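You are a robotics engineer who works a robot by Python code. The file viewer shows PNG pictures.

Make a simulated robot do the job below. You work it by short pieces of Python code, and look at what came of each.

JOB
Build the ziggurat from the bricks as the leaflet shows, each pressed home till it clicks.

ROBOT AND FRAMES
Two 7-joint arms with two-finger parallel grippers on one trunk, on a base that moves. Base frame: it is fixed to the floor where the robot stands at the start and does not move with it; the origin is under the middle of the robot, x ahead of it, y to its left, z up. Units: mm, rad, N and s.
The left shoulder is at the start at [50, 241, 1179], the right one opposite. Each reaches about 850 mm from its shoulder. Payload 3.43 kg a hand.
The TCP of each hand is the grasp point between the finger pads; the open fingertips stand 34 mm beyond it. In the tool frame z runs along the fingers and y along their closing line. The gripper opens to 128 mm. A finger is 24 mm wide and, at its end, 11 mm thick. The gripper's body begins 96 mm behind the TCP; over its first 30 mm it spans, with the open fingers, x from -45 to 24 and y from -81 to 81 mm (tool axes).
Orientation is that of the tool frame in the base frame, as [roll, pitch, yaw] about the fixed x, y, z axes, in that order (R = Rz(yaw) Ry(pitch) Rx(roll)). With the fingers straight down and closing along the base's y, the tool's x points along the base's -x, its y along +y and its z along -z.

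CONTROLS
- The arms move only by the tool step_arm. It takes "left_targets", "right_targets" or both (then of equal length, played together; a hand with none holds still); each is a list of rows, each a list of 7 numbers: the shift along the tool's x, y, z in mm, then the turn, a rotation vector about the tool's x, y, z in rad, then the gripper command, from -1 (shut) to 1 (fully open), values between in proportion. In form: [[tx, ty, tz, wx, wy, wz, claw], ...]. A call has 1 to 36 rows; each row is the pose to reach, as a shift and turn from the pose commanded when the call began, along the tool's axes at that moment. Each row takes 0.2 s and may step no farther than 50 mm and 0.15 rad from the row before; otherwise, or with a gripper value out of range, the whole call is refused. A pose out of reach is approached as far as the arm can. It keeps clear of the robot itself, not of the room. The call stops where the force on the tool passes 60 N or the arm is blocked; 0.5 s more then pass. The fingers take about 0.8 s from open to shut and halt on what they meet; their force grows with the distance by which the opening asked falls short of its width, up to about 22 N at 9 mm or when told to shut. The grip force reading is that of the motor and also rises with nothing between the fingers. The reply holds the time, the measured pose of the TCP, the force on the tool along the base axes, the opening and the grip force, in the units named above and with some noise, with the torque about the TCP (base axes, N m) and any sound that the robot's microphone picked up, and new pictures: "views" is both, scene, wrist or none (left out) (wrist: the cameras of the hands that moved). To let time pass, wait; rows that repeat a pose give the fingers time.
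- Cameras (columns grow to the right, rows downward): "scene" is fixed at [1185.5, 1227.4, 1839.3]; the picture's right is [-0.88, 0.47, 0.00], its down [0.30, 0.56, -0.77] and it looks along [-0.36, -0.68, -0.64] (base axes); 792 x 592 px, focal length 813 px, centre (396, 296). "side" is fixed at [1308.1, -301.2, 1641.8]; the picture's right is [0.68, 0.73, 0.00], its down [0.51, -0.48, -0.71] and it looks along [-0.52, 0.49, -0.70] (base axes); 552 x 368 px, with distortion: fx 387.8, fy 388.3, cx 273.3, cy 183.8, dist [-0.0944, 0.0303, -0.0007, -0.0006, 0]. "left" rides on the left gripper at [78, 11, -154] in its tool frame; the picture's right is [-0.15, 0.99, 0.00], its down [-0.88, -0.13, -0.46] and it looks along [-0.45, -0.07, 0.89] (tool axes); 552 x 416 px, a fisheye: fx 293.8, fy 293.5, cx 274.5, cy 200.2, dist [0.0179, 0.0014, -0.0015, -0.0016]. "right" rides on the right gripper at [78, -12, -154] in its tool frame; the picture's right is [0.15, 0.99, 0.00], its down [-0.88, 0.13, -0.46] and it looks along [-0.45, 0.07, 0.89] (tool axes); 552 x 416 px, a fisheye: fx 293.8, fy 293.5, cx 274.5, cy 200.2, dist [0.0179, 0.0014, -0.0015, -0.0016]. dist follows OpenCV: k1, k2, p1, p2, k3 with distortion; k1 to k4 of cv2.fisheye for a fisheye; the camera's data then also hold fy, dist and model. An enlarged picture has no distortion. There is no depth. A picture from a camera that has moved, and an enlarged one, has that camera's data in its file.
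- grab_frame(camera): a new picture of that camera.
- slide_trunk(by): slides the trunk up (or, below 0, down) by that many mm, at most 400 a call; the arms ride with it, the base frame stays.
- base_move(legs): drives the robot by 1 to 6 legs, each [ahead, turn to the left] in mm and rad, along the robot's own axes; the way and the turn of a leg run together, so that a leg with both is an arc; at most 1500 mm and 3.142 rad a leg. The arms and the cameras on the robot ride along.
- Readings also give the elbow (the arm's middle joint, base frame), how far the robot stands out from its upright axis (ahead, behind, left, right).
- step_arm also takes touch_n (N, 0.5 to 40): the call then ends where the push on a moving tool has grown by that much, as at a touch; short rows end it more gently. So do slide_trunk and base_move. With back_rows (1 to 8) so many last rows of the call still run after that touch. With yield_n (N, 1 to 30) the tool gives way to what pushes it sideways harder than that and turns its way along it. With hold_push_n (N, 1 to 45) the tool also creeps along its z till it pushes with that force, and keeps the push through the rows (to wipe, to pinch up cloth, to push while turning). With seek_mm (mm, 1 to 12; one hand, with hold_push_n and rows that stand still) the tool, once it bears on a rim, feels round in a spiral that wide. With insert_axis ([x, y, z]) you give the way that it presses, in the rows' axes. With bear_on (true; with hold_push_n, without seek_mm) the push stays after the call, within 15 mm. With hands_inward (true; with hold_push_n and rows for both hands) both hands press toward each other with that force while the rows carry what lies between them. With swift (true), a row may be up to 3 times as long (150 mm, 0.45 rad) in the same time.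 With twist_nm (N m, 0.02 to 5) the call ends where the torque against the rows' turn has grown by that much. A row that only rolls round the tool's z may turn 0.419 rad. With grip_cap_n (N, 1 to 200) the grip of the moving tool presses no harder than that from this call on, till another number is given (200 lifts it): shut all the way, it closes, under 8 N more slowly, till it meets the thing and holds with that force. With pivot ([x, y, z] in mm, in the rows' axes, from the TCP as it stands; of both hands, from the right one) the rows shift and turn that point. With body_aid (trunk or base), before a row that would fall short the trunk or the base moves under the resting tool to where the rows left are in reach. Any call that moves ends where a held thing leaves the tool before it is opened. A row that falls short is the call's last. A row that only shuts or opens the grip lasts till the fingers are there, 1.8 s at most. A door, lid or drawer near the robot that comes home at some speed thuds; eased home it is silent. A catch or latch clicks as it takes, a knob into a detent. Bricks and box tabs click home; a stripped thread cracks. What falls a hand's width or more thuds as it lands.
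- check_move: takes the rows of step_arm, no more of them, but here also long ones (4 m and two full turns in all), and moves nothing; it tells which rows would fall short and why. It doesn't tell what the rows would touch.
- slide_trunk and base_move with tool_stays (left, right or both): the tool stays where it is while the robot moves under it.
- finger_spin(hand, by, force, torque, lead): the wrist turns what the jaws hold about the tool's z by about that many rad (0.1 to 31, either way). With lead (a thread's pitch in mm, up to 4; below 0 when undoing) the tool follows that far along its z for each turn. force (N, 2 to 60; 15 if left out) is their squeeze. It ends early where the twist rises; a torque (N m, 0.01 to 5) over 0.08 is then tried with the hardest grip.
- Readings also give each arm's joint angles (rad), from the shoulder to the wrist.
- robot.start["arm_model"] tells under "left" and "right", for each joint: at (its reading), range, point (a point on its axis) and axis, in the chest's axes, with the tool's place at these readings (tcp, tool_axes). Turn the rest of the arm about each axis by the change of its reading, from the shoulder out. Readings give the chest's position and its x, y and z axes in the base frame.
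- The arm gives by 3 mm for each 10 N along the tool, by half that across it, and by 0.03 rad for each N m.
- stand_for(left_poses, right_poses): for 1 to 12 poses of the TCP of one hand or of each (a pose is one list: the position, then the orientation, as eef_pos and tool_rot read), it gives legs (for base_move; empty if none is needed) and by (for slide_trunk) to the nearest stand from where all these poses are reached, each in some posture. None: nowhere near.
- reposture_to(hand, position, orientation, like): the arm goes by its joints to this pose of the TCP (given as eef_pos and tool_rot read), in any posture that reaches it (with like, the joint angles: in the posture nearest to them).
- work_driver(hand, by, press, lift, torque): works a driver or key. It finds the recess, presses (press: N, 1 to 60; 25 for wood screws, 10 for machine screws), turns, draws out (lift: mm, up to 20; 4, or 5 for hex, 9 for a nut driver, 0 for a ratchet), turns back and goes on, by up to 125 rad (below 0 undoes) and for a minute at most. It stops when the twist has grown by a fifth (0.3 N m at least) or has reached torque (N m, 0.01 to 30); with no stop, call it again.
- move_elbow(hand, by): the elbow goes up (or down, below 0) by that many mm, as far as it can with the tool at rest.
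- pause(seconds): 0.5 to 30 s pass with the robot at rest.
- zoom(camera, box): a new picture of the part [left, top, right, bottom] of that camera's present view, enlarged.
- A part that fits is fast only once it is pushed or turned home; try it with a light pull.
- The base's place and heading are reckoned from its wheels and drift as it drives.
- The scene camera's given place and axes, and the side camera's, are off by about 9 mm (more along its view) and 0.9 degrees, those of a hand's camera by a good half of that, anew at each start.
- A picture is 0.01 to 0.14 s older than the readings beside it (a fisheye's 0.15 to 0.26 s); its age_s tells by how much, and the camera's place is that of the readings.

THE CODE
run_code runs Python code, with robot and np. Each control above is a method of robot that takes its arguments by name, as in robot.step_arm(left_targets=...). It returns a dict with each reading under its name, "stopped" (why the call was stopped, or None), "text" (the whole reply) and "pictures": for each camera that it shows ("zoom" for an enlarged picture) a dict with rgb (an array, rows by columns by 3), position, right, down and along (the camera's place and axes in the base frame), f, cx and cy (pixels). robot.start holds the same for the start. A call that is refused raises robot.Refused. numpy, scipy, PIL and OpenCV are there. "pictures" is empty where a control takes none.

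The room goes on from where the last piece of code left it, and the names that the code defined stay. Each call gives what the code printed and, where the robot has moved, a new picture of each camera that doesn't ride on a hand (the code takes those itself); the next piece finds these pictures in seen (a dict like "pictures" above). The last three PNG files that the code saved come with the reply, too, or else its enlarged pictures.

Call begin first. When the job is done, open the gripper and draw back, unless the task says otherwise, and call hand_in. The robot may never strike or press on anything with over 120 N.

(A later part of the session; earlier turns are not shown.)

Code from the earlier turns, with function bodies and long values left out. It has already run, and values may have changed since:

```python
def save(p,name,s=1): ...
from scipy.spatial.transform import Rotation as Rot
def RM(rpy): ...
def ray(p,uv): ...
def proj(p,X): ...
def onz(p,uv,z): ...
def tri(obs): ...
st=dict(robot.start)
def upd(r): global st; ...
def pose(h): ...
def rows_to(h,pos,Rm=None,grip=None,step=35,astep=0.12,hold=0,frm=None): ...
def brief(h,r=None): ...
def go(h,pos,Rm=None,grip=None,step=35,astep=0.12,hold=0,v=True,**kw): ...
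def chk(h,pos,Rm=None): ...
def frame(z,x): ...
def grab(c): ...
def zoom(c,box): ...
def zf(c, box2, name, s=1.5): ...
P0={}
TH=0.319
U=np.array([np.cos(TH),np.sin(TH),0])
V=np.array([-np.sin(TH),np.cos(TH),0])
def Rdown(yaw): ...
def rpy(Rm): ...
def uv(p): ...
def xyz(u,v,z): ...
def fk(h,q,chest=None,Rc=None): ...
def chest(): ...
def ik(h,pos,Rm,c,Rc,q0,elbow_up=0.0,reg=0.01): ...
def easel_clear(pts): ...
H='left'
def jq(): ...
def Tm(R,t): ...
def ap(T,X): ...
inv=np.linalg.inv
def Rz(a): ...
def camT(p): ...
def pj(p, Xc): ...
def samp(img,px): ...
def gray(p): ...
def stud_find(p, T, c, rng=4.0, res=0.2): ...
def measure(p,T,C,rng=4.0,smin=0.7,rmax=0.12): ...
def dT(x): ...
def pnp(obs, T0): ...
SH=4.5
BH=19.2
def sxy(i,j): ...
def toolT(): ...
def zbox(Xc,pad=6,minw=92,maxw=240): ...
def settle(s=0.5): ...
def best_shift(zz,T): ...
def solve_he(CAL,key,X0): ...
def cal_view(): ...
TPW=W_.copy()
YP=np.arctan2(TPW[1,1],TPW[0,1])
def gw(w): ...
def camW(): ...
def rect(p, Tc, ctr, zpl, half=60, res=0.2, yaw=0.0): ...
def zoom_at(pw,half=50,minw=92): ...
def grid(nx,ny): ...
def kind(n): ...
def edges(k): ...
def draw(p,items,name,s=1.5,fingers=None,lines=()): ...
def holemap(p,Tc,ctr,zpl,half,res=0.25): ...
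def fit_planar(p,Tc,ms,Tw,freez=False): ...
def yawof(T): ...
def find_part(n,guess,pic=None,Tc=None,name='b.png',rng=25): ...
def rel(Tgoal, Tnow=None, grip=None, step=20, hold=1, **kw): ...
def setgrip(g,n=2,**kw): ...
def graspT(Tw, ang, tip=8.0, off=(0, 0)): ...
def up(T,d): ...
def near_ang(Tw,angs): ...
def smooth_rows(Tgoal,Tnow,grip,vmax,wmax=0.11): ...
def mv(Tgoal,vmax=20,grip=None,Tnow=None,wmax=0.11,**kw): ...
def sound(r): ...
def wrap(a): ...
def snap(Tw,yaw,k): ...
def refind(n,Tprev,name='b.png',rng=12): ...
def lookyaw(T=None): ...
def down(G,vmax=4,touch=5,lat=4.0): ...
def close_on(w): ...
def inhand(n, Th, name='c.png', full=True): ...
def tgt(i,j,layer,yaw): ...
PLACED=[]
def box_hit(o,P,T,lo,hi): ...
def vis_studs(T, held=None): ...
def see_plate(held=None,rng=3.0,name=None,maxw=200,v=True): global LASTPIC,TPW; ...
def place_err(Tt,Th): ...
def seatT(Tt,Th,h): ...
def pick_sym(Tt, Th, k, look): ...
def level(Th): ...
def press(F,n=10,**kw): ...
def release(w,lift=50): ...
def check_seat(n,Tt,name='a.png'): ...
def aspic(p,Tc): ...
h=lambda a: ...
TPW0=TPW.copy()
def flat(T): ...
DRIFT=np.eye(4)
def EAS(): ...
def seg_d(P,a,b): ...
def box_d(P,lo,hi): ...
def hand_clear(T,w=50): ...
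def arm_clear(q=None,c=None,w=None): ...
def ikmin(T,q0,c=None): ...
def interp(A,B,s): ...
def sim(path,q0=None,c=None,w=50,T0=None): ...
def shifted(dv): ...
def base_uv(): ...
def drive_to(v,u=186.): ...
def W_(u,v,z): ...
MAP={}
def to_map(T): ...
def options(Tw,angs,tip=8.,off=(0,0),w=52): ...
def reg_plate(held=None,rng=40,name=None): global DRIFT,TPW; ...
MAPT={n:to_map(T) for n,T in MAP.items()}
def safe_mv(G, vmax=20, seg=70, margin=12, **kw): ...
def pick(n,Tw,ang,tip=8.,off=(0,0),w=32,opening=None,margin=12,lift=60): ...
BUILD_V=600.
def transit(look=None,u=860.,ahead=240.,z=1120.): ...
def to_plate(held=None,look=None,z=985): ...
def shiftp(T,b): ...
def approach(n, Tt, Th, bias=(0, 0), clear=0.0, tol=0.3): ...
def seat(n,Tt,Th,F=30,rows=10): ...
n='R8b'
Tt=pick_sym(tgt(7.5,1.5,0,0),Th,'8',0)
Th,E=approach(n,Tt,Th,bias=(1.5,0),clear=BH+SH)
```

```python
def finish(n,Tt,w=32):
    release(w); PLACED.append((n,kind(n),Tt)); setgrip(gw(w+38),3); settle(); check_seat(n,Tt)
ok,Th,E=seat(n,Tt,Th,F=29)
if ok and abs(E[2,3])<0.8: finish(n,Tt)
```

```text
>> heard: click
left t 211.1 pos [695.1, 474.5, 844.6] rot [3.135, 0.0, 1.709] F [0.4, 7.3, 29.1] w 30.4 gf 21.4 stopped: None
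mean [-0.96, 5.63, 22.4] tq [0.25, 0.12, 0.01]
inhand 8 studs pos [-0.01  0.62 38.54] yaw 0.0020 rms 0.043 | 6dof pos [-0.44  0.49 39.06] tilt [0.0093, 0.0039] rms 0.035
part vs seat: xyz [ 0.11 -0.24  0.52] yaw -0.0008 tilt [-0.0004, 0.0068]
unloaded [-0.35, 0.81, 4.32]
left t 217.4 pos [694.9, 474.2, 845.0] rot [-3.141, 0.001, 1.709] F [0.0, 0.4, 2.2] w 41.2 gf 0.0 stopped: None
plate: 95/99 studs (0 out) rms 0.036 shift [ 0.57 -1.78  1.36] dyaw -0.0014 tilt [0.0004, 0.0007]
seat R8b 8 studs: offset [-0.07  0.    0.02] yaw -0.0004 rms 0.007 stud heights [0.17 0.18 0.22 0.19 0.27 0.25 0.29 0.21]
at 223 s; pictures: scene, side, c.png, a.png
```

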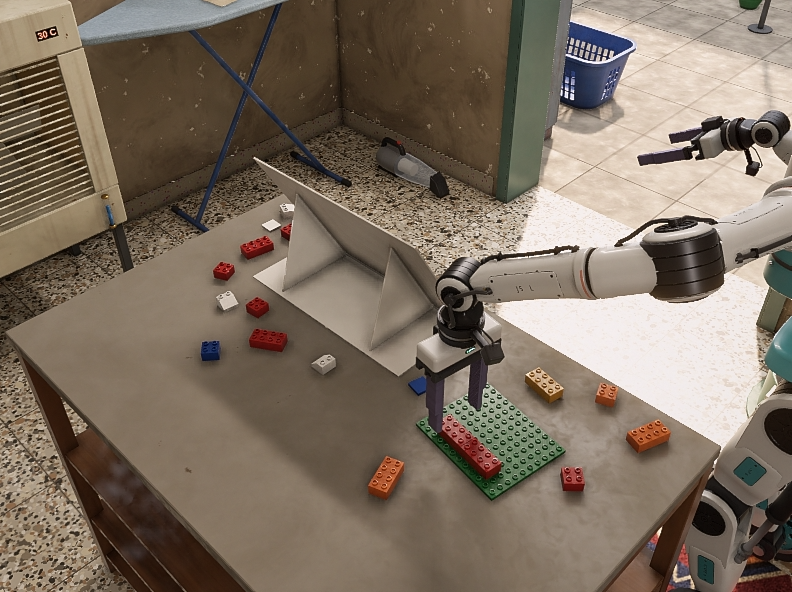

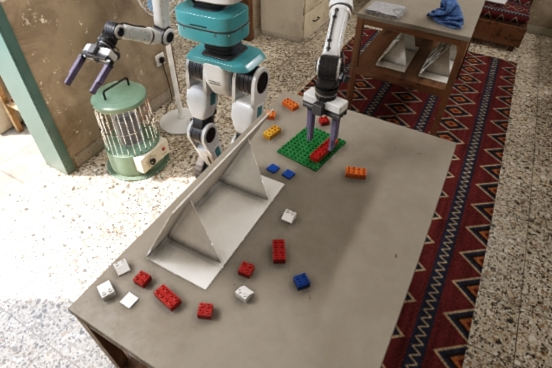

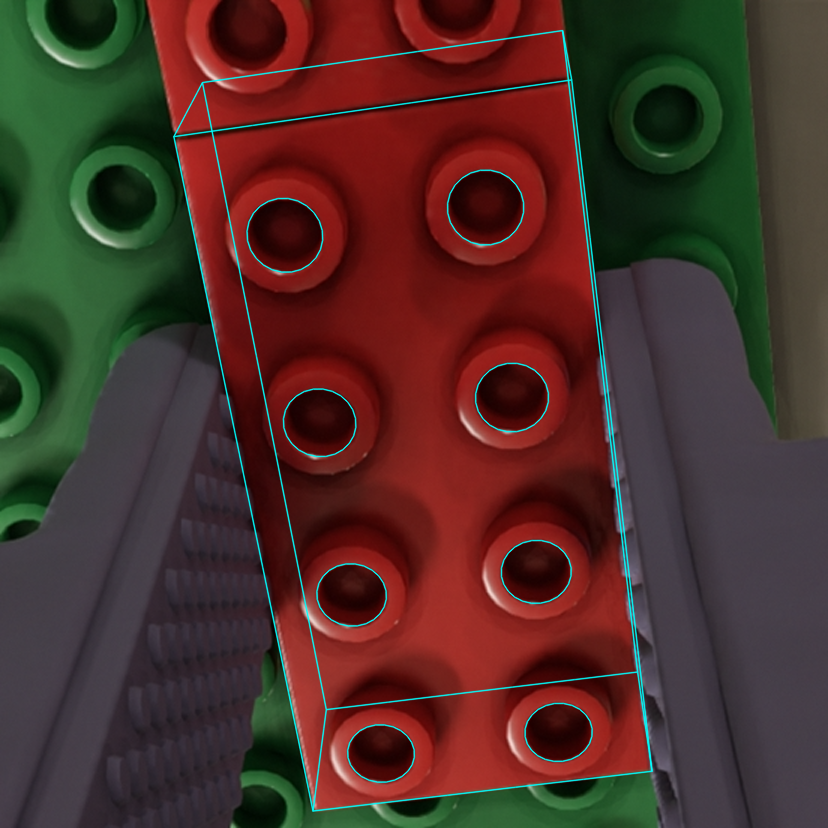

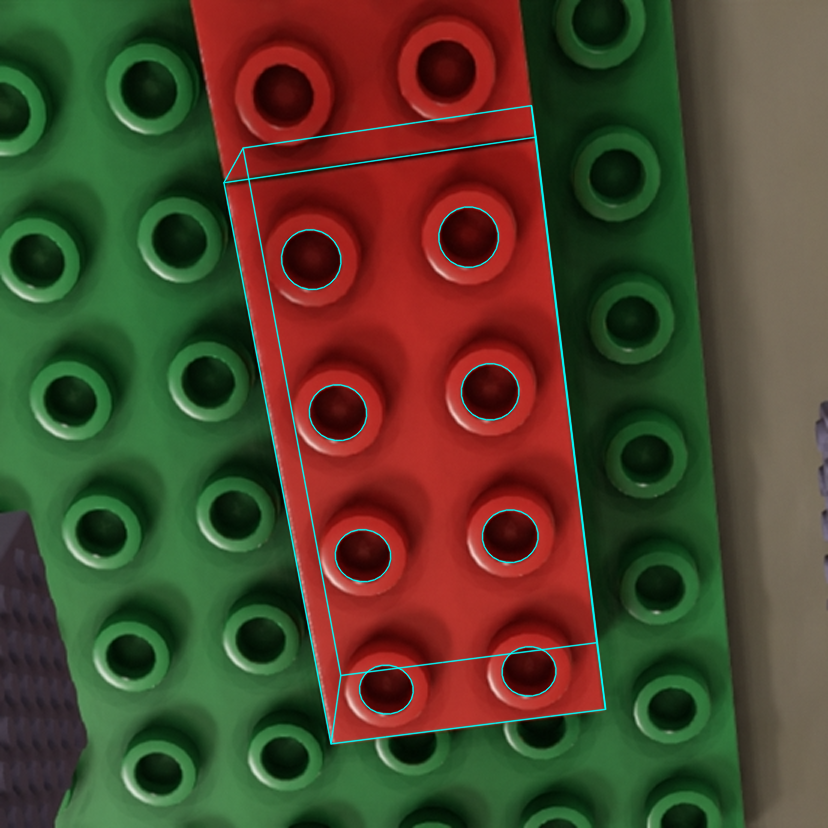

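```python
transit(); setgrip(1.0,4); drive_to(90); settle(); jq(); print(arm_clear())
for n in ['Sa','R8c','R4b','Sb','B4','R4c']:
    try: MAP[n]=find_part(n,ap(DRIFT,P0[n]),name='s_'+n+'.png' if n in('Sb',) else None); print('   map',uv(to_map(MAP[n])[:3,3]),'P0',uv(P0[n]))
    except Exception as ex: print(n,'ERR',repr(ex))
g_=grab('left');gT=camW()
draw(g_,[],'a.png',2,lines=[(ap(inv(gT)@DRIFT,np.concatenate([np.linspace(xyz(*a),xyz(*b),10) for a,b in zip(L_[:-1],L_[1:])])),(0,255,255)) for L_ in [[(573,72,800),(764,72,800),(764,-350,800),(573,-350,800),(720,-350,1062),(720,72,1062),(573,72,800)]]])
options(MAP['R8c'],[0,np.pi])
```

```text
base (array([178.64,  94.31]), np.float64(-0.007032913310505151)) None
q [0.476, 1.864, -0.41, 1.255, 1.801, -1.731, -0.586] elbow [ 717.   56. 1305.] chest [139.6, 145.9, 1223.1]
{'upper': 169, 'fore': 187, 'fing': 53, 'body': 161, 'cam': 221, 'wrist': 209}
Sa studs 2 / 2 pos [810.89 204.14 800.  ] uv [834.   -60.47] yaw 1.8563 rms 0.007 | free z 800.56 0.0
   map [836.12 -55.96 800.  ] P0 [841.73 -42.03 808.  ]
R8c studs 8 / 8 pos [875.66  99.43 800.  ] uv [ 862.66 -180.21] yaw 2.4034 rms 0.01 | free z 800.12 0.01
   map [ 865.87 -175.44  800.  ] P0 [ 871.53 -162.85  808.  ]
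R4b studs 4 / 4 pos [858.63  -0.02 800.  ] uv [ 815.3 -269.3] yaw -2.75 rms 0.008 | free z 800.42 0.004
   map [ 819.33 -264.96  800.  ] P0 [ 824.99 -252.21  808.  ]
Sb studs 2 / 2 pos [904.58 -46.21 800.  ] uv [ 844.45 -327.57] yaw -1.4298 rms 0.008 | free z 800.61 0.0
   map [ 849.01 -322.96  800.  ] P0 [ 855.94 -312.12  808.  ]
B4 studs 4 / 4 pos [979.35  74.55 800.  ] uv [ 953.32 -236.36] yaw -1.9755 rms 0.013 | free z 800.36 0.012
   map [ 957.04 -230.75  800.  ] P0 [ 963.22 -217.    808.  ]
R4c studs 4 / 4 pos [ 876.65 -143.57  800.  ] uv [ 787.39 -411.26] yaw -0.8686 rms 0.007 | free z 799.89 0.007
   map [ 792.73 -407.17  800.  ] P0 [ 800.   -396.63  808.  ]
ang 0.00 look 2.08 [ 1.89  1.74 -2.3   1.35  1.57 -1.15 -2.95] 20.9 {'upper': 72, 'fore': 47, 'fing': 89, 'body': 37, 'cam': 105, 'wrist': 68} [ 727.   67. 1198.]
ang 3.14 look -1.06 [ 0.57  1.68 -1.23  1.26  1.9  -0.99  0.03] 0.0 {'upper': 111, 'fore': 67, 'fing': 94, 'body': 59, 'cam': 78, 'wrist': 86} [ 729.   36. 1238.]
at 233 s; pictures: scene, side, s_Sb.png, a.png
```

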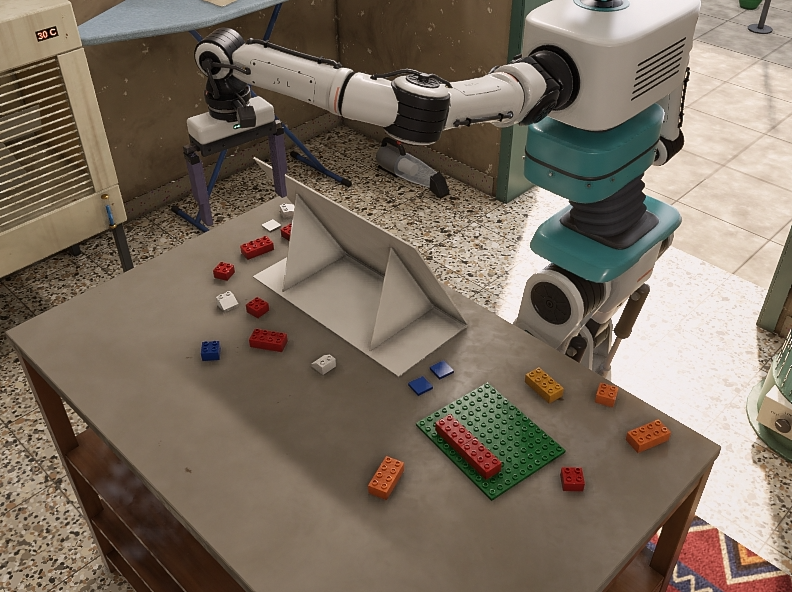

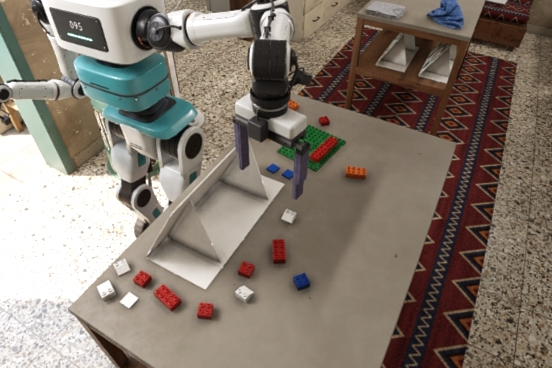

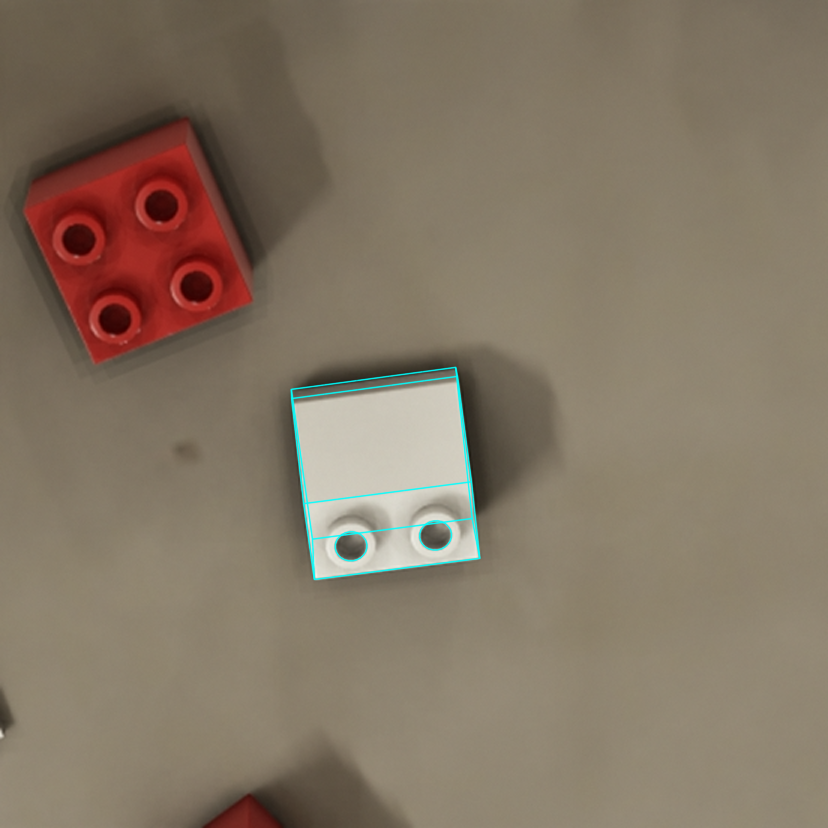

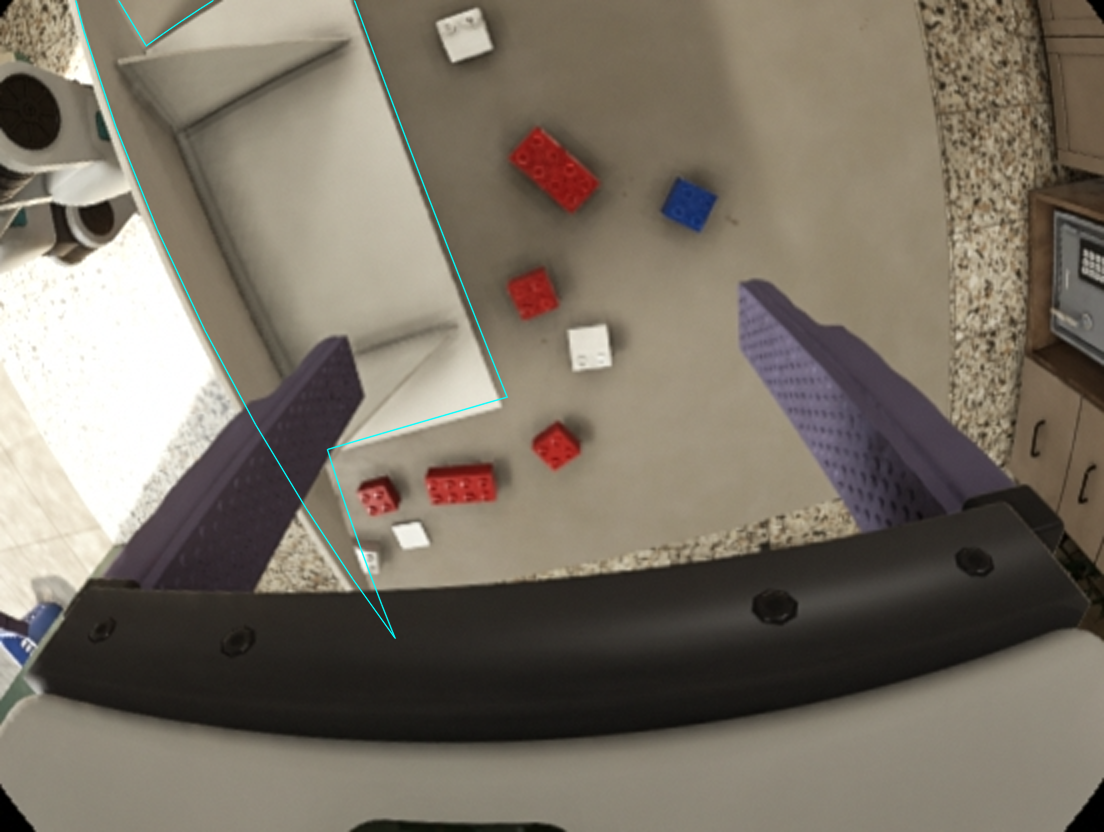

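```python
LIP=7.0
def landmark(n,Tw):
    global DRIFT
    d=Tw[:3,3]-(DRIFT@MAPT[n])[:3,3]; DRIFT=DRIFT.copy(); DRIFT[:2,3]+=d[:2]; print('drift by',n,uv(d)[:2])
landmark('Sa',MAP['Sa'])
for n in ['R8c','R4b','Sb','B4','R4c']: MAPT[n]=to_map(MAP[n])
n='R8c'; Th=pick(n,MAP[n],np.pi,tip=9)
transit(); to_plate(('8',Th))
Tt=pick_sym(tgt(3.5,5.5,0,0),Th,'8',0)
Th,E=approach(n,Tt,Th,clear=BH+SH)
```

```text
drift by Sa [-2.54 -6.69]
{'upper': 136, 'fore': 103, 'fing': 117, 'body': 63, 'cam': 82, 'wrist': 90}
R8c studs 8 / 8 pos [875.38 100.43 800.  ] uv [ 862.72 -179.17] yaw 2.4024 rms 0.023 | free z 799.63 0.006
R8c studs 8 / 8 pos [874.61  99.7  800.  ] uv [ 861.75 -179.62] yaw -0.7412 rms 0.035 | free z 800.43 0.017
R8c studs 8 / 8 pos [875.5   99.84 800.  ] uv [ 862.64 -179.77] yaw 2.3999 rms 0.039 | free z 799.73 0.032
before closing [-0.21 -0.01 42.1 ] {'upper': 113, 'fore': 68, 'fing': 106, 'body': 74, 'cam': 80, 'wrist': 86}
q [0.553, 1.684, -1.218, 1.274, 1.895, -0.979, 0.047] elbow [ 729.   38. 1238.] chest [139.6, 145.9, 1223.1]
left t 252.3 pos [875.4, 100.2, 842.3] rot [-3.139, 0.005, 2.405] F [-0.9, 0.4, -0.3] w 30.9 gf 21.8 stopped: None
inhand 8 studs pos [-0.49  0.45 43.07] yaw 0.0021 rms 0.043 | 6dof pos [-0.58  0.42 43.19] tilt [0.0021, 0.0006] rms 0.043
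base (array([190.24, 600.84]), np.float64(-0.01003291331050482)) None
register: shift [ 3.1  -3.35] score 75 next 70 holes 106
plate: 91/91 studs (0 out) rms 0.038 shift [ 0.15 -0.13 -0.91] dyaw -0.0078 tilt [0.0001, -0.0015]
base (array([186.53, 593.65]), np.float64(-0.0003399166346511606))
inhand 8 studs pos [-0.44  0.48 42.75] yaw 0.0027 rms 0.038 | 6dof pos [-0.67  0.57 43.03] tilt [0.0052, -0.0047] rms 0.034
part vs seat: xyz [ 0.59  0.28 32.41] yaw 0.0013 tilt [0.0, 0.0006]
part vs seat: xyz [-0.94  0.05 31.42] yaw 0.0013 tilt [0.0001, 0.0006]
part vs seat: xyz [-0.04 -0.65 31.5 ] yaw 0.0015 tilt [0.0, 0.001]
part vs seat: xyz [ 0.61  0.13 31.42] yaw 0.0015 tilt [-0.0, 0.001]
part vs seat: xyz [-0.33  0.62  8.23] yaw 0.0015 tilt [-0.0002, 0.0009]
part vs seat: xyz [ 0.31 -0.17  5.44] yaw -0.0073 tilt [0.0001, 0.0012]
part vs seat: xyz [ 0.21 -0.2   6.45] yaw 0.0015 tilt [0.0002, 0.0012]
   >> stopped in row 8 (left hand): the force on the tool changed by as much as was asked; the commanded pose now lies on the row's line, as far along as the tool got
left t 287.5 pos [624.1, 525.9, 852.8] rot [3.139, 0.0, 1.698] F [-0.7, -0.3, 0.5] w 30.9 gf 22.2 stopped: stopped in row 8 (left hand): the force on the tool changed by as much as was asked; the commanded pose now lies on the row's line, as far along as the tool got
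plate: 38/45 studs (0 out) rms 0.036 shift [-1.41  0.21 -0.17] dyaw -0.0007 tilt [-0.001, -0.0005]
inhand 8 studs pos [-0.46  0.45 42.92] yaw 0.0026 rms 0.038 | 6dof pos [-0.62  0.53 43.11] tilt [0.0035, -0.0041] rms 0.035
part vs seat: xyz [-0.22  0.05  3.24] yaw 0.0003 tilt [0.0004, 0.0015]
F [-0.1, 0.41, 0.15]
q [0.443, 1.765, -1.079, 1.73, 1.67, -0.929, -0.185] elbow [ 740.  540. 1269.] chest [-4.9, 626.0, 1224.2]
at 288 s; pictures: scene, side, b.png, a.png, c.png
```

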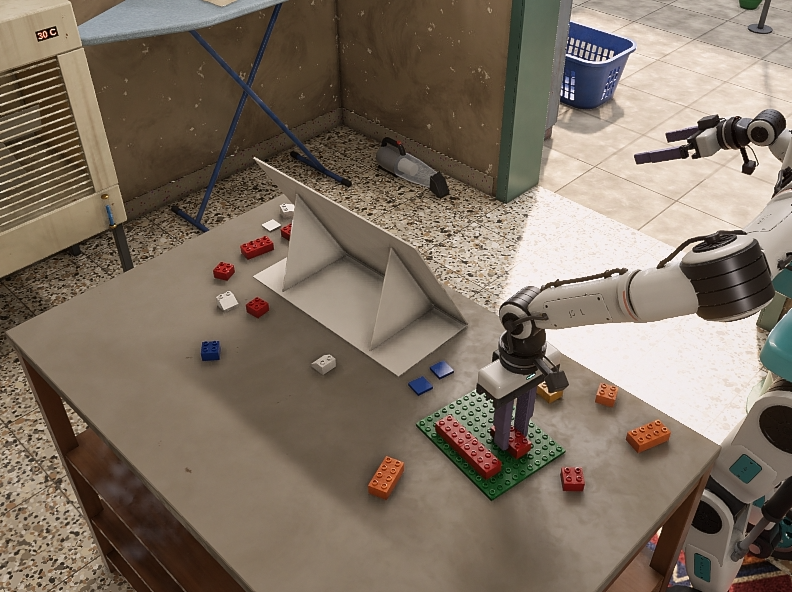

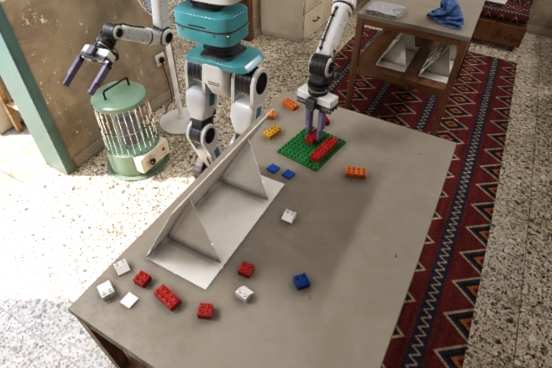

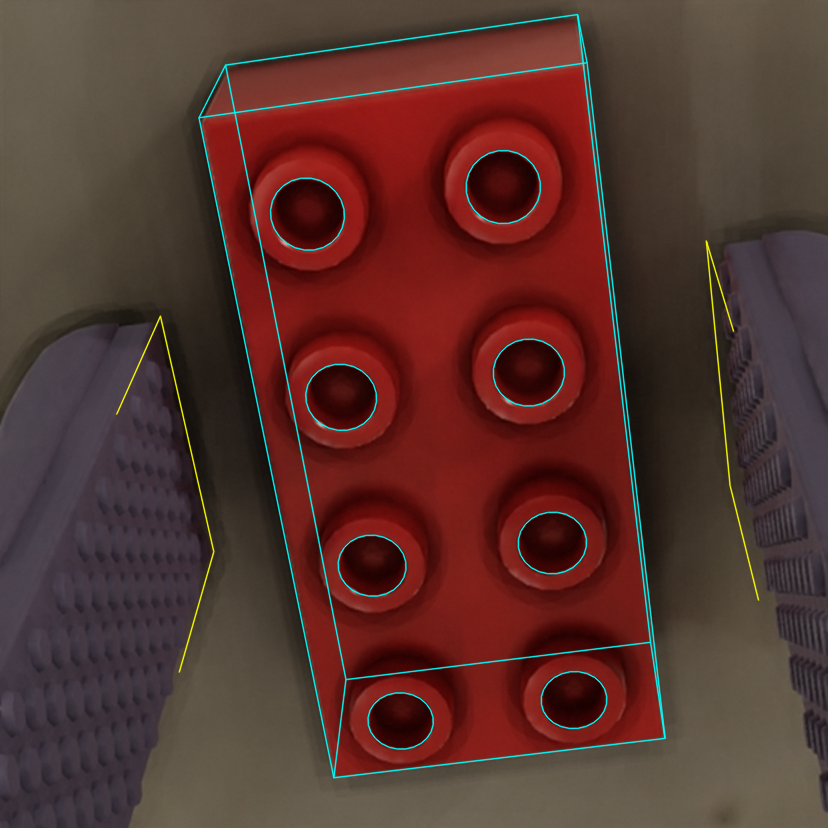

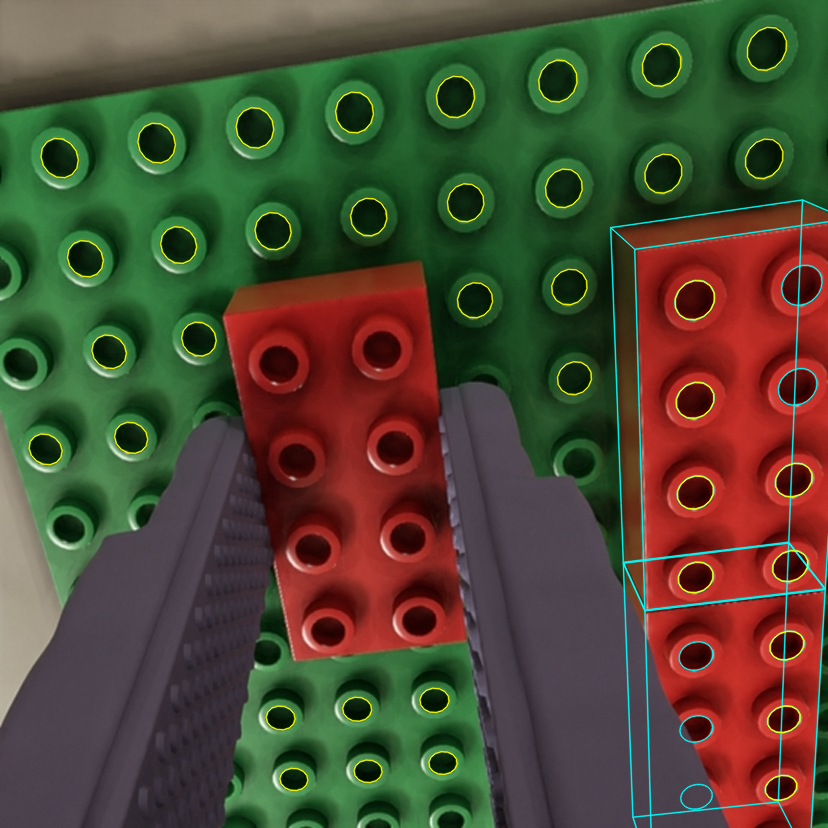

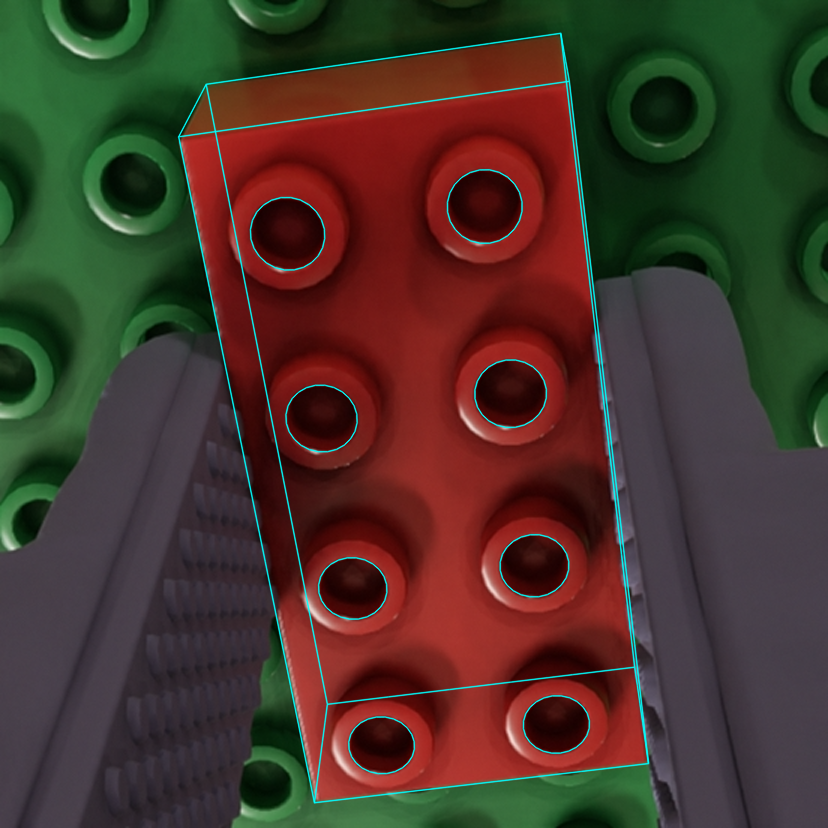

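```python
ok,Th,E=seat(n,Tt,Th,F=29)
assert ok and abs(E[2,3])<0.8
finish(n,Tt)
transit(); setgrip(1.0,4); drive_to(-120); settle(); jq(); print(arm_clear())
for n in ['R4c','Sb']:
    MAP[n]=find_part(n,(DRIFT@MAPT[n])[:3,3],name=None)
landmark('R4c',MAP['R4c']); print(uv(to_map(MAP['Sb'])[:3,3]),uv(MAPT['Sb'][:3,3]), wrap(yawof(to_map(MAP['Sb']))-yawof(MAPT['Sb'])))
safe_mv(Tm(Rdown(TH-np.pi/2),W_(760,-470,1130)),25); settle(); jq(); print(arm_clear())
g_=grab('left');gT=camW(); save(g_,'b.png',2)
```

```text
>> heard: click
left t 290.1 pos [624.9, 524.5, 845.1] rot [3.139, -0.002, 1.7] F [-3.6, 4.5, 28.5] w 30.9 gf 21.9 stopped: None
mean [-2.93, 3.22, 21.31] tq [0.1, 0.15, -0.03]
inhand 8 studs pos [ 0.38  0.55 38.51] yaw 0.0049 rms 0.043 | 6dof pos [-0.14  0.57 39.14] tilt [0.0115, -0.0034] rms 0.031
part vs seat: xyz [ 0.13 -0.09  0.42] yaw -0.0008 tilt [-0.0027, 0.0011]
unloaded [-0.7, 0.81, 5.87]
left t 296.8 pos [625.2, 522.9, 844.7] rot [3.141, -0.003, 1.702] F [0.1, 0.3, -0.2] w 40.5 gf 0.1 stopped: None
plate: 76/76 studs (0 out) rms 0.031 shift [ 0.34  0.76 -1.16] dyaw 0.0018 tilt [0.0001, -0.0006]
seat R8c 8 studs: offset [-0.09 -0.01 -0.06] yaw 0.0005 rms 0.007 stud heights [0.11 0.13 0.17 0.2  0.22 0.26 0.33 0.24]
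base (array([ 182.51, -127.92]), np.float64(-0.006339916634651388)) None
q [0.414, 1.941, -0.457, 1.293, 1.902, -1.651, -0.581] elbow [ 709. -163. 1326.] chest [206.2, -66.0, 1224.0]
{'upper': 186, 'fore': 209, 'fing': 73, 'body': 167, 'cam': 224, 'wrist': 219}
R4c studs 4 / 4 pos [ 871.97 -151.2   800.  ] uv [ 780.56 -417.04] yaw 2.258 rms 0.01 | free z 800.05 0.01
Sb studs 2 / 2 pos [901.17 -54.01 800.  ] uv [ 838.76 -333.91] yaw -1.4471 rms 0.001 | free z 800.07 0.0
drift by R4c [-0.96 -7.68]
[ 851.83 -316.25  800.  ] [ 851.49 -316.25  800.  ] -0.007598030758285468
q [0.187, 1.963, -0.155, 1.52, 1.957, -1.632, -0.08] elbow [ 704. -190. 1342.] chest [206.2, -66.0, 1224.5]
{'upper': 197, 'fore': 225, 'fing': 112, 'body': 190, 'cam': 197, 'wrist': 216}
at 317 s; pictures: scene, side, c.png, a.png, b.png
```

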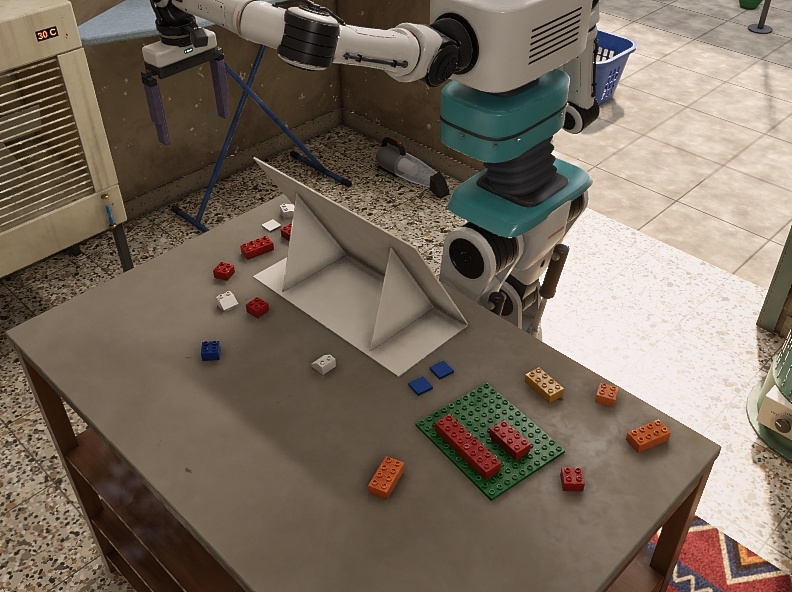

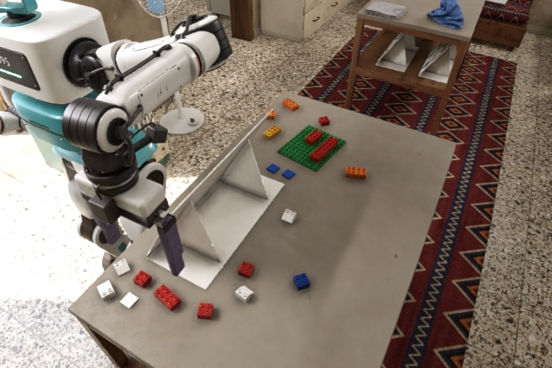

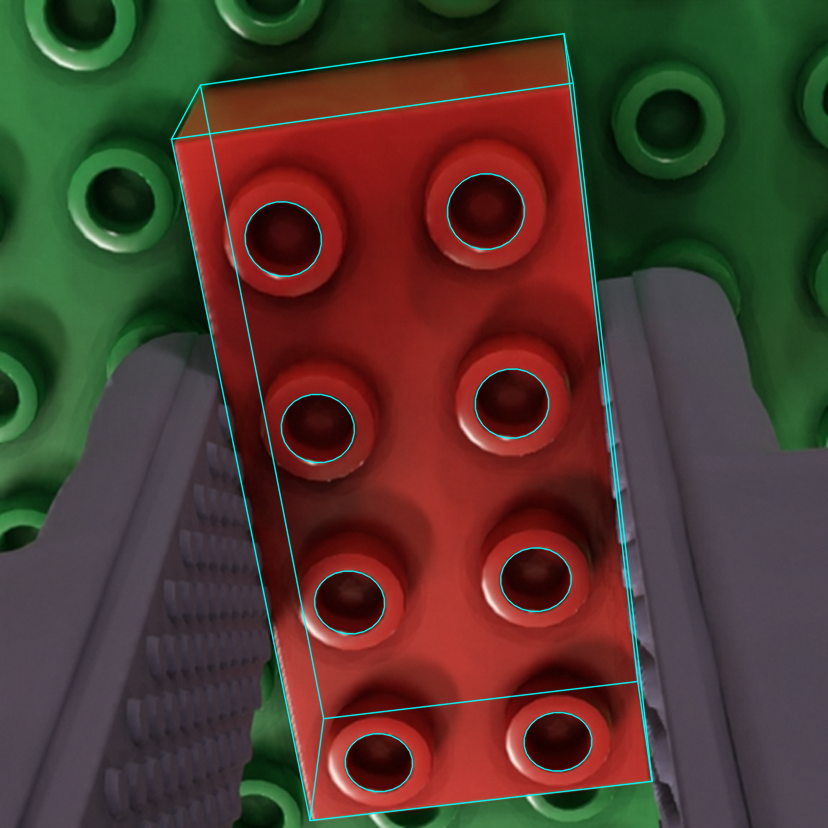

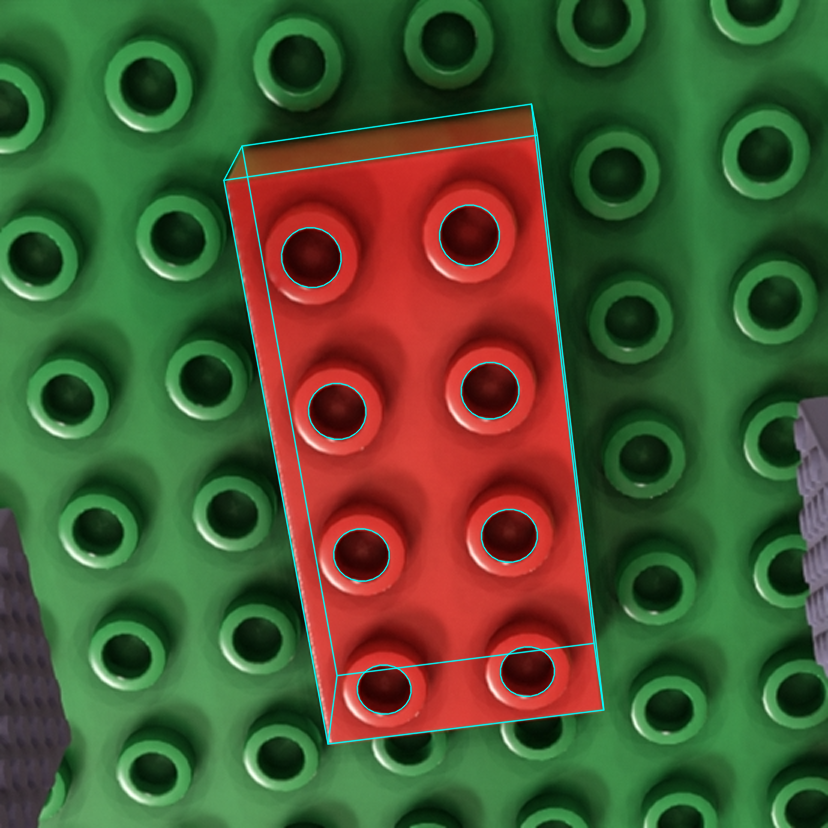

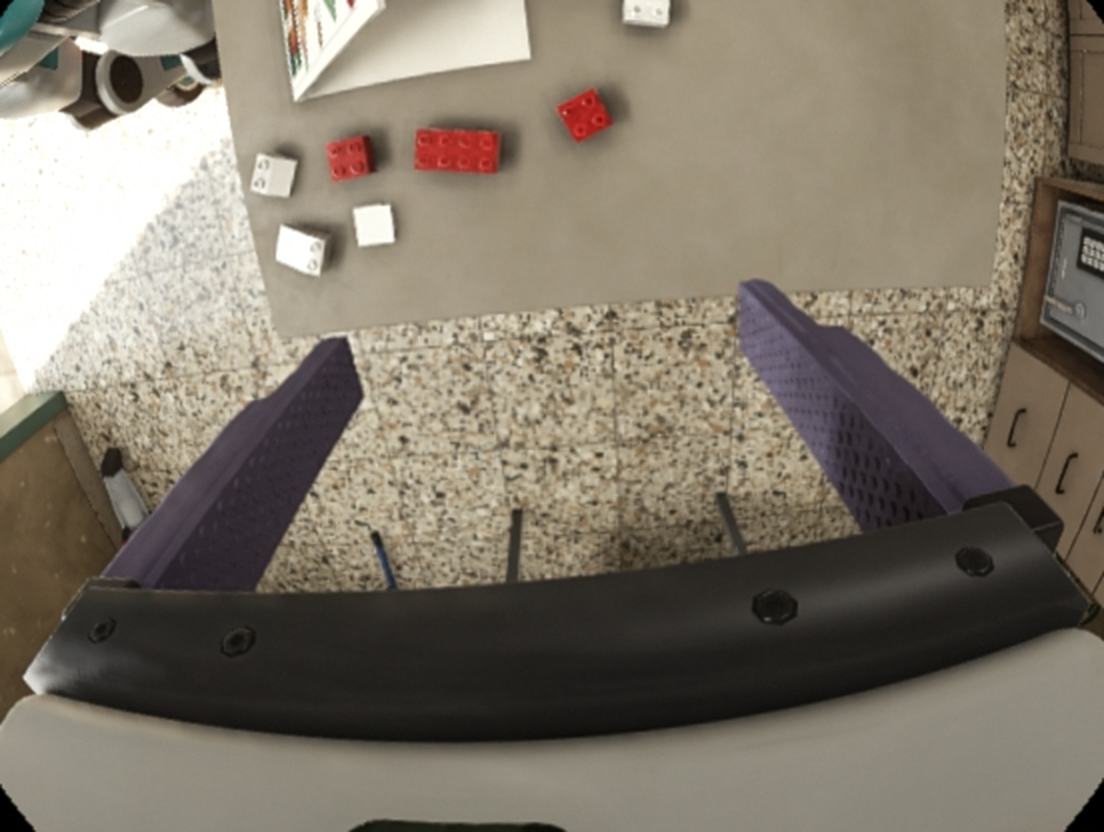

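```python
for n in ['R8d','R4d','Sc','SL']:
    try: MAP[n]=find_part(n,ap(DRIFT,P0[n]),name=None); MAPT[n]=to_map(MAP[n]); print('   map',uv(MAPT[n][:3,3]),'yaw-TH',wrap(yawof(MAPT[n])-TH))
    except Exception as ex: print(n,'ERR',repr(ex))
A1=aspic(g_,gT)
print('TW',uv(ap(inv(DRIFT),onz(A1,h((375,224)),806))))
print('fr',uv(ap(inv(DRIFT),onz(A1,h((296,101)),802))),'br',uv(ap(inv(DRIFT),onz(A1,h((530,59)),802))),'tablecorner',uv(ap(inv(DRIFT),onz(A1,h((278,338)),800))))
safe_mv(Tm(Rdown(TH-np.pi/2),W_(800,-400,1140)),25); settle()
g2=grab('left');g2T=camW(); save(g2,'b.png',2)
```

```text
R8d studs 8 / 8 pos [ 779.9  -194.44  800.  ] uv [ 679.58 -429.22] yaw -3.056 rms 0.014 | free z 800.3 0.01
   map [ 694.47 -414.55  800.  ] yaw-TH 2.9270103783127253
R4d studs 4 / 4 pos [ 693.67 -210.39  800.  ] uv [ 592.69 -417.33] yaw -1.2842 rms 0.032 | free z 801.48 0.017
   map [ 607.37 -404.29  800.  ] yaw-TH -1.5843844419872102
Sc studs 2 / 2 pos [ 626.52 -229.76  800.  ] uv [ 522.86 -414.66] yaw 2.9584 rms 0.014 | free z 801.15 0.0
   map [ 537.5  -402.94  800.  ] yaw-TH 2.658227501271883
SL studs 2 / 2 pos [ 654.59 -291.84  800.  ] uv [ 530.04 -482.41] yaw -0.1291 rms 0.014 | free z 801.19 0.0
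   map [ 545.96 -470.54  800.  ] yaw-TH -0.4291863339885751
TW [[ 614.9  -461.72  806.  ]]
fr [[ 565.83 -345.48  802.  ]] br [[ 758.72 -350.16  802.  ]] tablecorner [[ 492.84 -549.14  800.  ]]
at 319 s; pictures: scene, side, b.png
```

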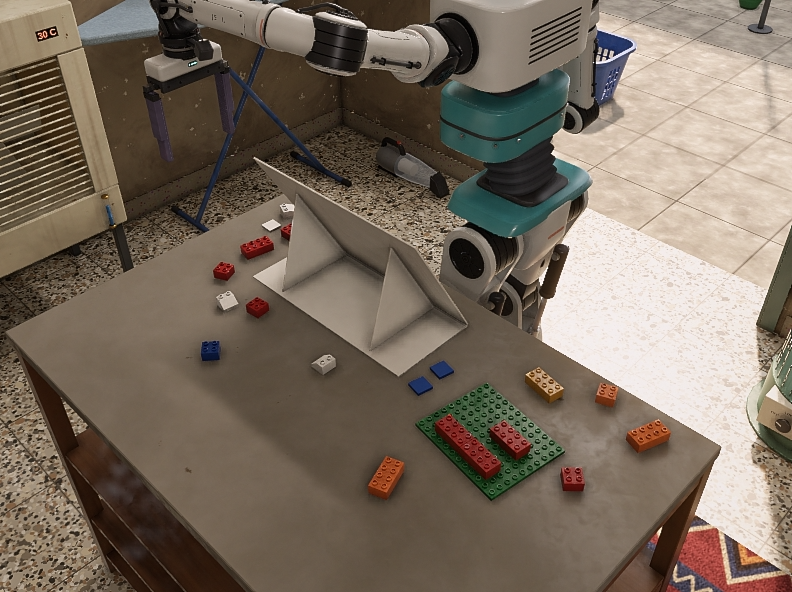

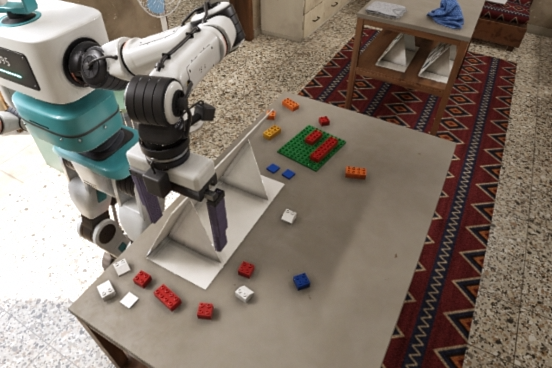

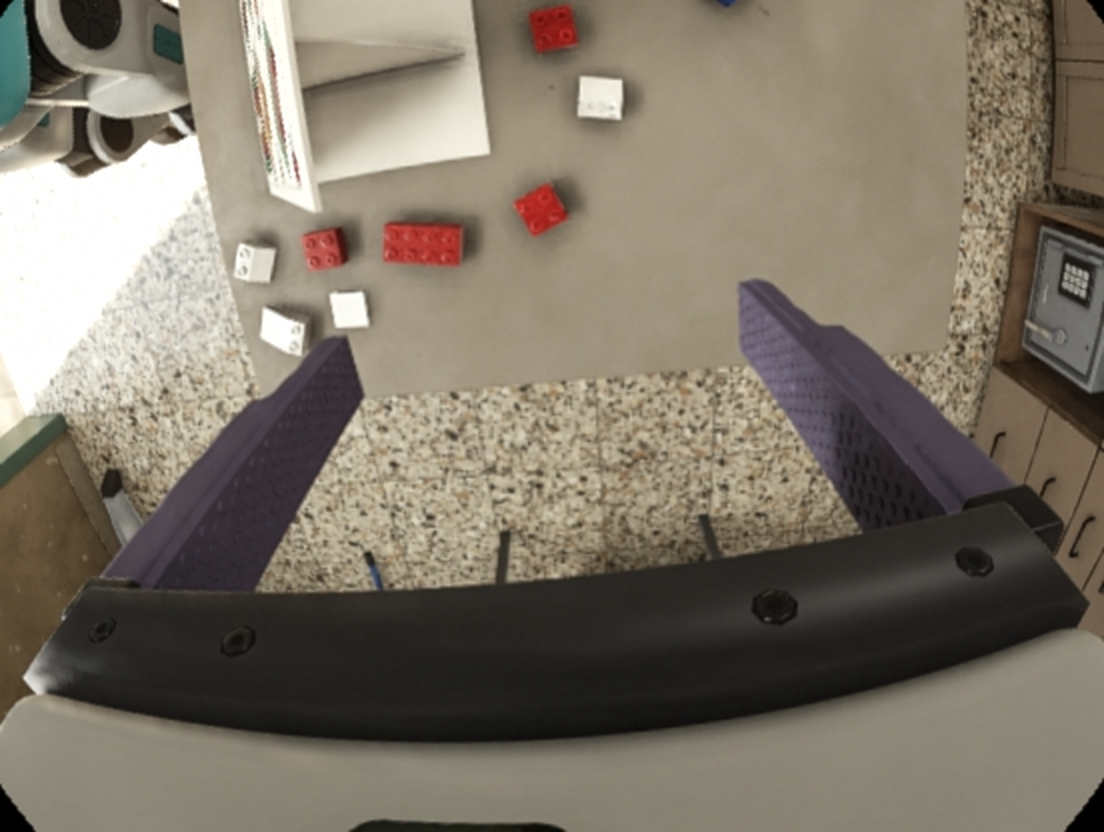

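```python
X,e=tri([(A1,h((383,5))),(aspic(g2,g2T),h((319,211)))]);print('top right',uv(ap(inv(DRIFT),X)),e)
_E=[[568+142*a,v,800+255*a] for a in np.linspace(0,1,26) for v in np.linspace(-351,72,36)]
for v in(-16,-265):
    for a in np.linspace(0,1,18):
        for b in np.linspace(0,1,12): _E.append([(568+120*a)*(1-b)+(752-64*a)*b,v,800+205*a])
EAS0_new=np.array([xyz(*e) for e in _E])
def tilted(G,t):
    # lean about the closing axis through the middle of the fingertips; t>0 moves the wrist to the camera's side
    return G@Tm(np.eye(3),[0,0,34])@Tm(Rot.from_rotvec([0,-t,0]).as_matrix(),[0,0,0])@Tm(np.eye(3),[0,0,-34])
Tw=MAP['R8d']
for dv in (0,-100,-200,-300):
  for a,t in [(-np.pi/2,0.3),(np.pi/2,-0.45)]:
    G=tilted(graspT(Tw,a,8),t); c=shifted(dv)
    P=Tm(G[:3,:3],G[:3,3]-V*90+[0,0,200])
    print(dv,'look %.2f'%wrap(lookyaw(G)-TH),'wrist',uv(ap(G,[0,0,-236])).round(),*sim([Tm(Rdown(TH-np.pi/2),W_(760,-520+dv/3,1120)),Tm(Rdown(TH),W_(740,-520,1100)),P,up(G,60),G],c=c,w=82))
```

```text
top right [ 720.99 -349.72 1069.23] [np.float64(0.7876711257200715), np.float64(0.787671125720026)]
0 look 1.34 wrist [ 661. -507. 1066.] [-0.94  2.33 -0.18  1.68  2.27 -0.72  2.95] 0.2 {'upper': 186, 'fore': 82, 'fing': 45, 'body': 49, 'cam': 121, 'wrist': 65} [ 638. -371. 1333.]
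0 look -1.80 wrist [ 652. -543. 1051.] [-1.1   2.17  0.18  1.55  2.02 -1.08 -0.05] 0.2 {'upper': 159, 'fore': 87, 'fing': 45, 'body': 84, 'cam': 32, 'wrist': 94} [ 665. -358. 1287.]
-100 look 1.34 wrist [ 661. -507. 1066.] [-0.81  2.38 -0.51  1.98  2.22 -0.41  2.95] 0.1 {'upper': 187, 'fore': 93, 'fing': 45, 'body': 49, 'cam': 121, 'wrist': 65} [ 631. -460. 1361.]
-100 look -1.80 wrist [ 652. -543. 1051.] [-0.07  1.61 -0.55  1.88  1.46 -1.41  0.12] 0.1 {'upper': 98, 'fore': 44, 'fing': 45, 'body': 84, 'cam': 32, 'wrist': 94} [ 724. -309. 1225.]
-200 look 1.34 wrist [ 661. -507. 1066.] [-0.87  2.42 -0.78  2.18  2.12 -0.04  2.95] 0.3 {'upper': 203, 'fore': 93, 'fing': 45, 'body': 49, 'cam': 121, 'wrist': 65} [ 624. -571. 1357.]
-200 look -1.80 wrist [ 652. -543. 1051.] [ 0.35  1.85 -1.27  2.11  1.41 -1.11  0.17] 0.3 {'upper': 156, 'fore': 87, 'fing': 45, 'body': 84, 'cam': 32, 'wrist': 94} [ 718. -374. 1291.]
-300 look 1.34 wrist [ 661. -507. 1066.] [ 1.35  2.39 -2.18  2.27  1.08 -1.19  2.95] 0.2 {'upper': 142, 'fore': 52, 'fing': 45, 'body': 49, 'cam': 121, 'wrist': 65} [ 645. -277. 1260.]
-300 look -1.80 wrist [ 652. -543. 1051.] [ 1.26  2.17 -2.16  2.25  1.1  -1.26 -0.  ] 0.1 {'upper': 138, 'fore': 71, 'fing': 45, 'body': 84, 'cam': 32, 'wrist': 94} [ 684. -333. 1264.]
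at 319 s; pictures: none, as the robot has not moved
```

```python
_E=[[570+151*a,v,800+270*a] for a in np.linspace(0,1,26) for v in np.linspace(-351,72,36)]
for v in(-16,-265):
    for a in np.linspace(0,1,18):
        for b in np.linspace(0,1,12): _E.append([(570+118*a)*(1-b)+(752-64*a)*b,v,800+205*a])
EAS0=np.array([xyz(*e) for e in _E])
safe_mv(Tm(Rdown(TH-np.pi/2),W_(780,-400,1135)),25)
drive_to(-320); settle(); print(arm_clear()); jq()
safe_mv(Tm(Rdown(TH-np.pi/2),W_(760,-500,1120)),25); settle()
MAP['R4c']=find_part('R4c',(DRIFT@MAPT['R4c'])[:3,3],name=None); landmark('R4c',MAP['R4c'])
n='R8d'; Tw=snap(find_part(n,(DRIFT@MAPT[n])[:3,3],name=None),yawof(MAP[n]),'8')
setgrip(gw(82),4)
G=tilted(graspT(Tw,np.pi/2,9),-0.5); Vd=DRIFT[:3,:3]@V
P=Tm(G[:3,:3],G[:3,3]-Vd*90+[0,0,200])
print(sim([P,up(G,100),G],w=82))
safe_mv(P,25); jq(); print(arm_clear())
safe_mv(Tm(G[:3,:3],G[:3,3]-Vd*25+[0,0,70]),15); settle(); jq(); print(arm_clear())
Tw=refind(n,Tw)
```

```text
base (array([ 179.38, -321.04]), np.float64(-0.009339916634651502)) None
{'upper': 197, 'fore': 223, 'fing': 237, 'body': 273, 'cam': 238, 'wrist': 289}
q [0.613, 2.072, -0.59, 1.644, 1.983, -1.62, -0.178] elbow [ 690. -326. 1346.] chest [262.3, -256.4, 1224.2]
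R4c studs 4 / 4 pos [ 872.24 -155.46  800.  ] uv [ 779.48 -421.16] yaw 0.6845 rms 0.01 | free z 799.68 0.008
drift by R4c [-1.08 -4.13]
R8d studs 8 / 8 pos [ 780.98 -198.23  800.  ] uv [ 679.41 -433.16] yaw 0.0839 rms 0.012 | free z 799.79 0.01
(array([ 0.32,  1.81, -1.21,  2.06,  1.44, -1.19,  0.15]), np.float64(0.2), {'upper': 139, 'fore': 83, 'fing': 37, 'body': 89, 'cam': 40, 'wrist': 101}, array([ 714., -380., 1279.]))
q [0.391, 1.965, -0.595, 2.014, 1.845, -1.768, 0.009] elbow [ 701. -366. 1330.] chest [262.4, -256.3, 1224.1]
{'upper': 182, 'fore': 194, 'fing': 131, 'body': 203, 'cam': 188, 'wrist': 222}
q [0.318, 1.948, -1.012, 2.129, 1.604, -1.321, 0.082] elbow [ 702. -370. 1318.] chest [262.3, -256.4, 1224.1]
{'upper': 174, 'fore': 129, 'fing': 65, 'body': 121, 'cam': 71, 'wrist': 130}
R8d studs 8 / 8 pos [ 779.51 -197.95  800.  ] uv [ 678.1  -432.43] yaw 0.0835 rms 0.047 | free z 799.18 0.007
at 333 s; pictures: scene, side, b.png
```

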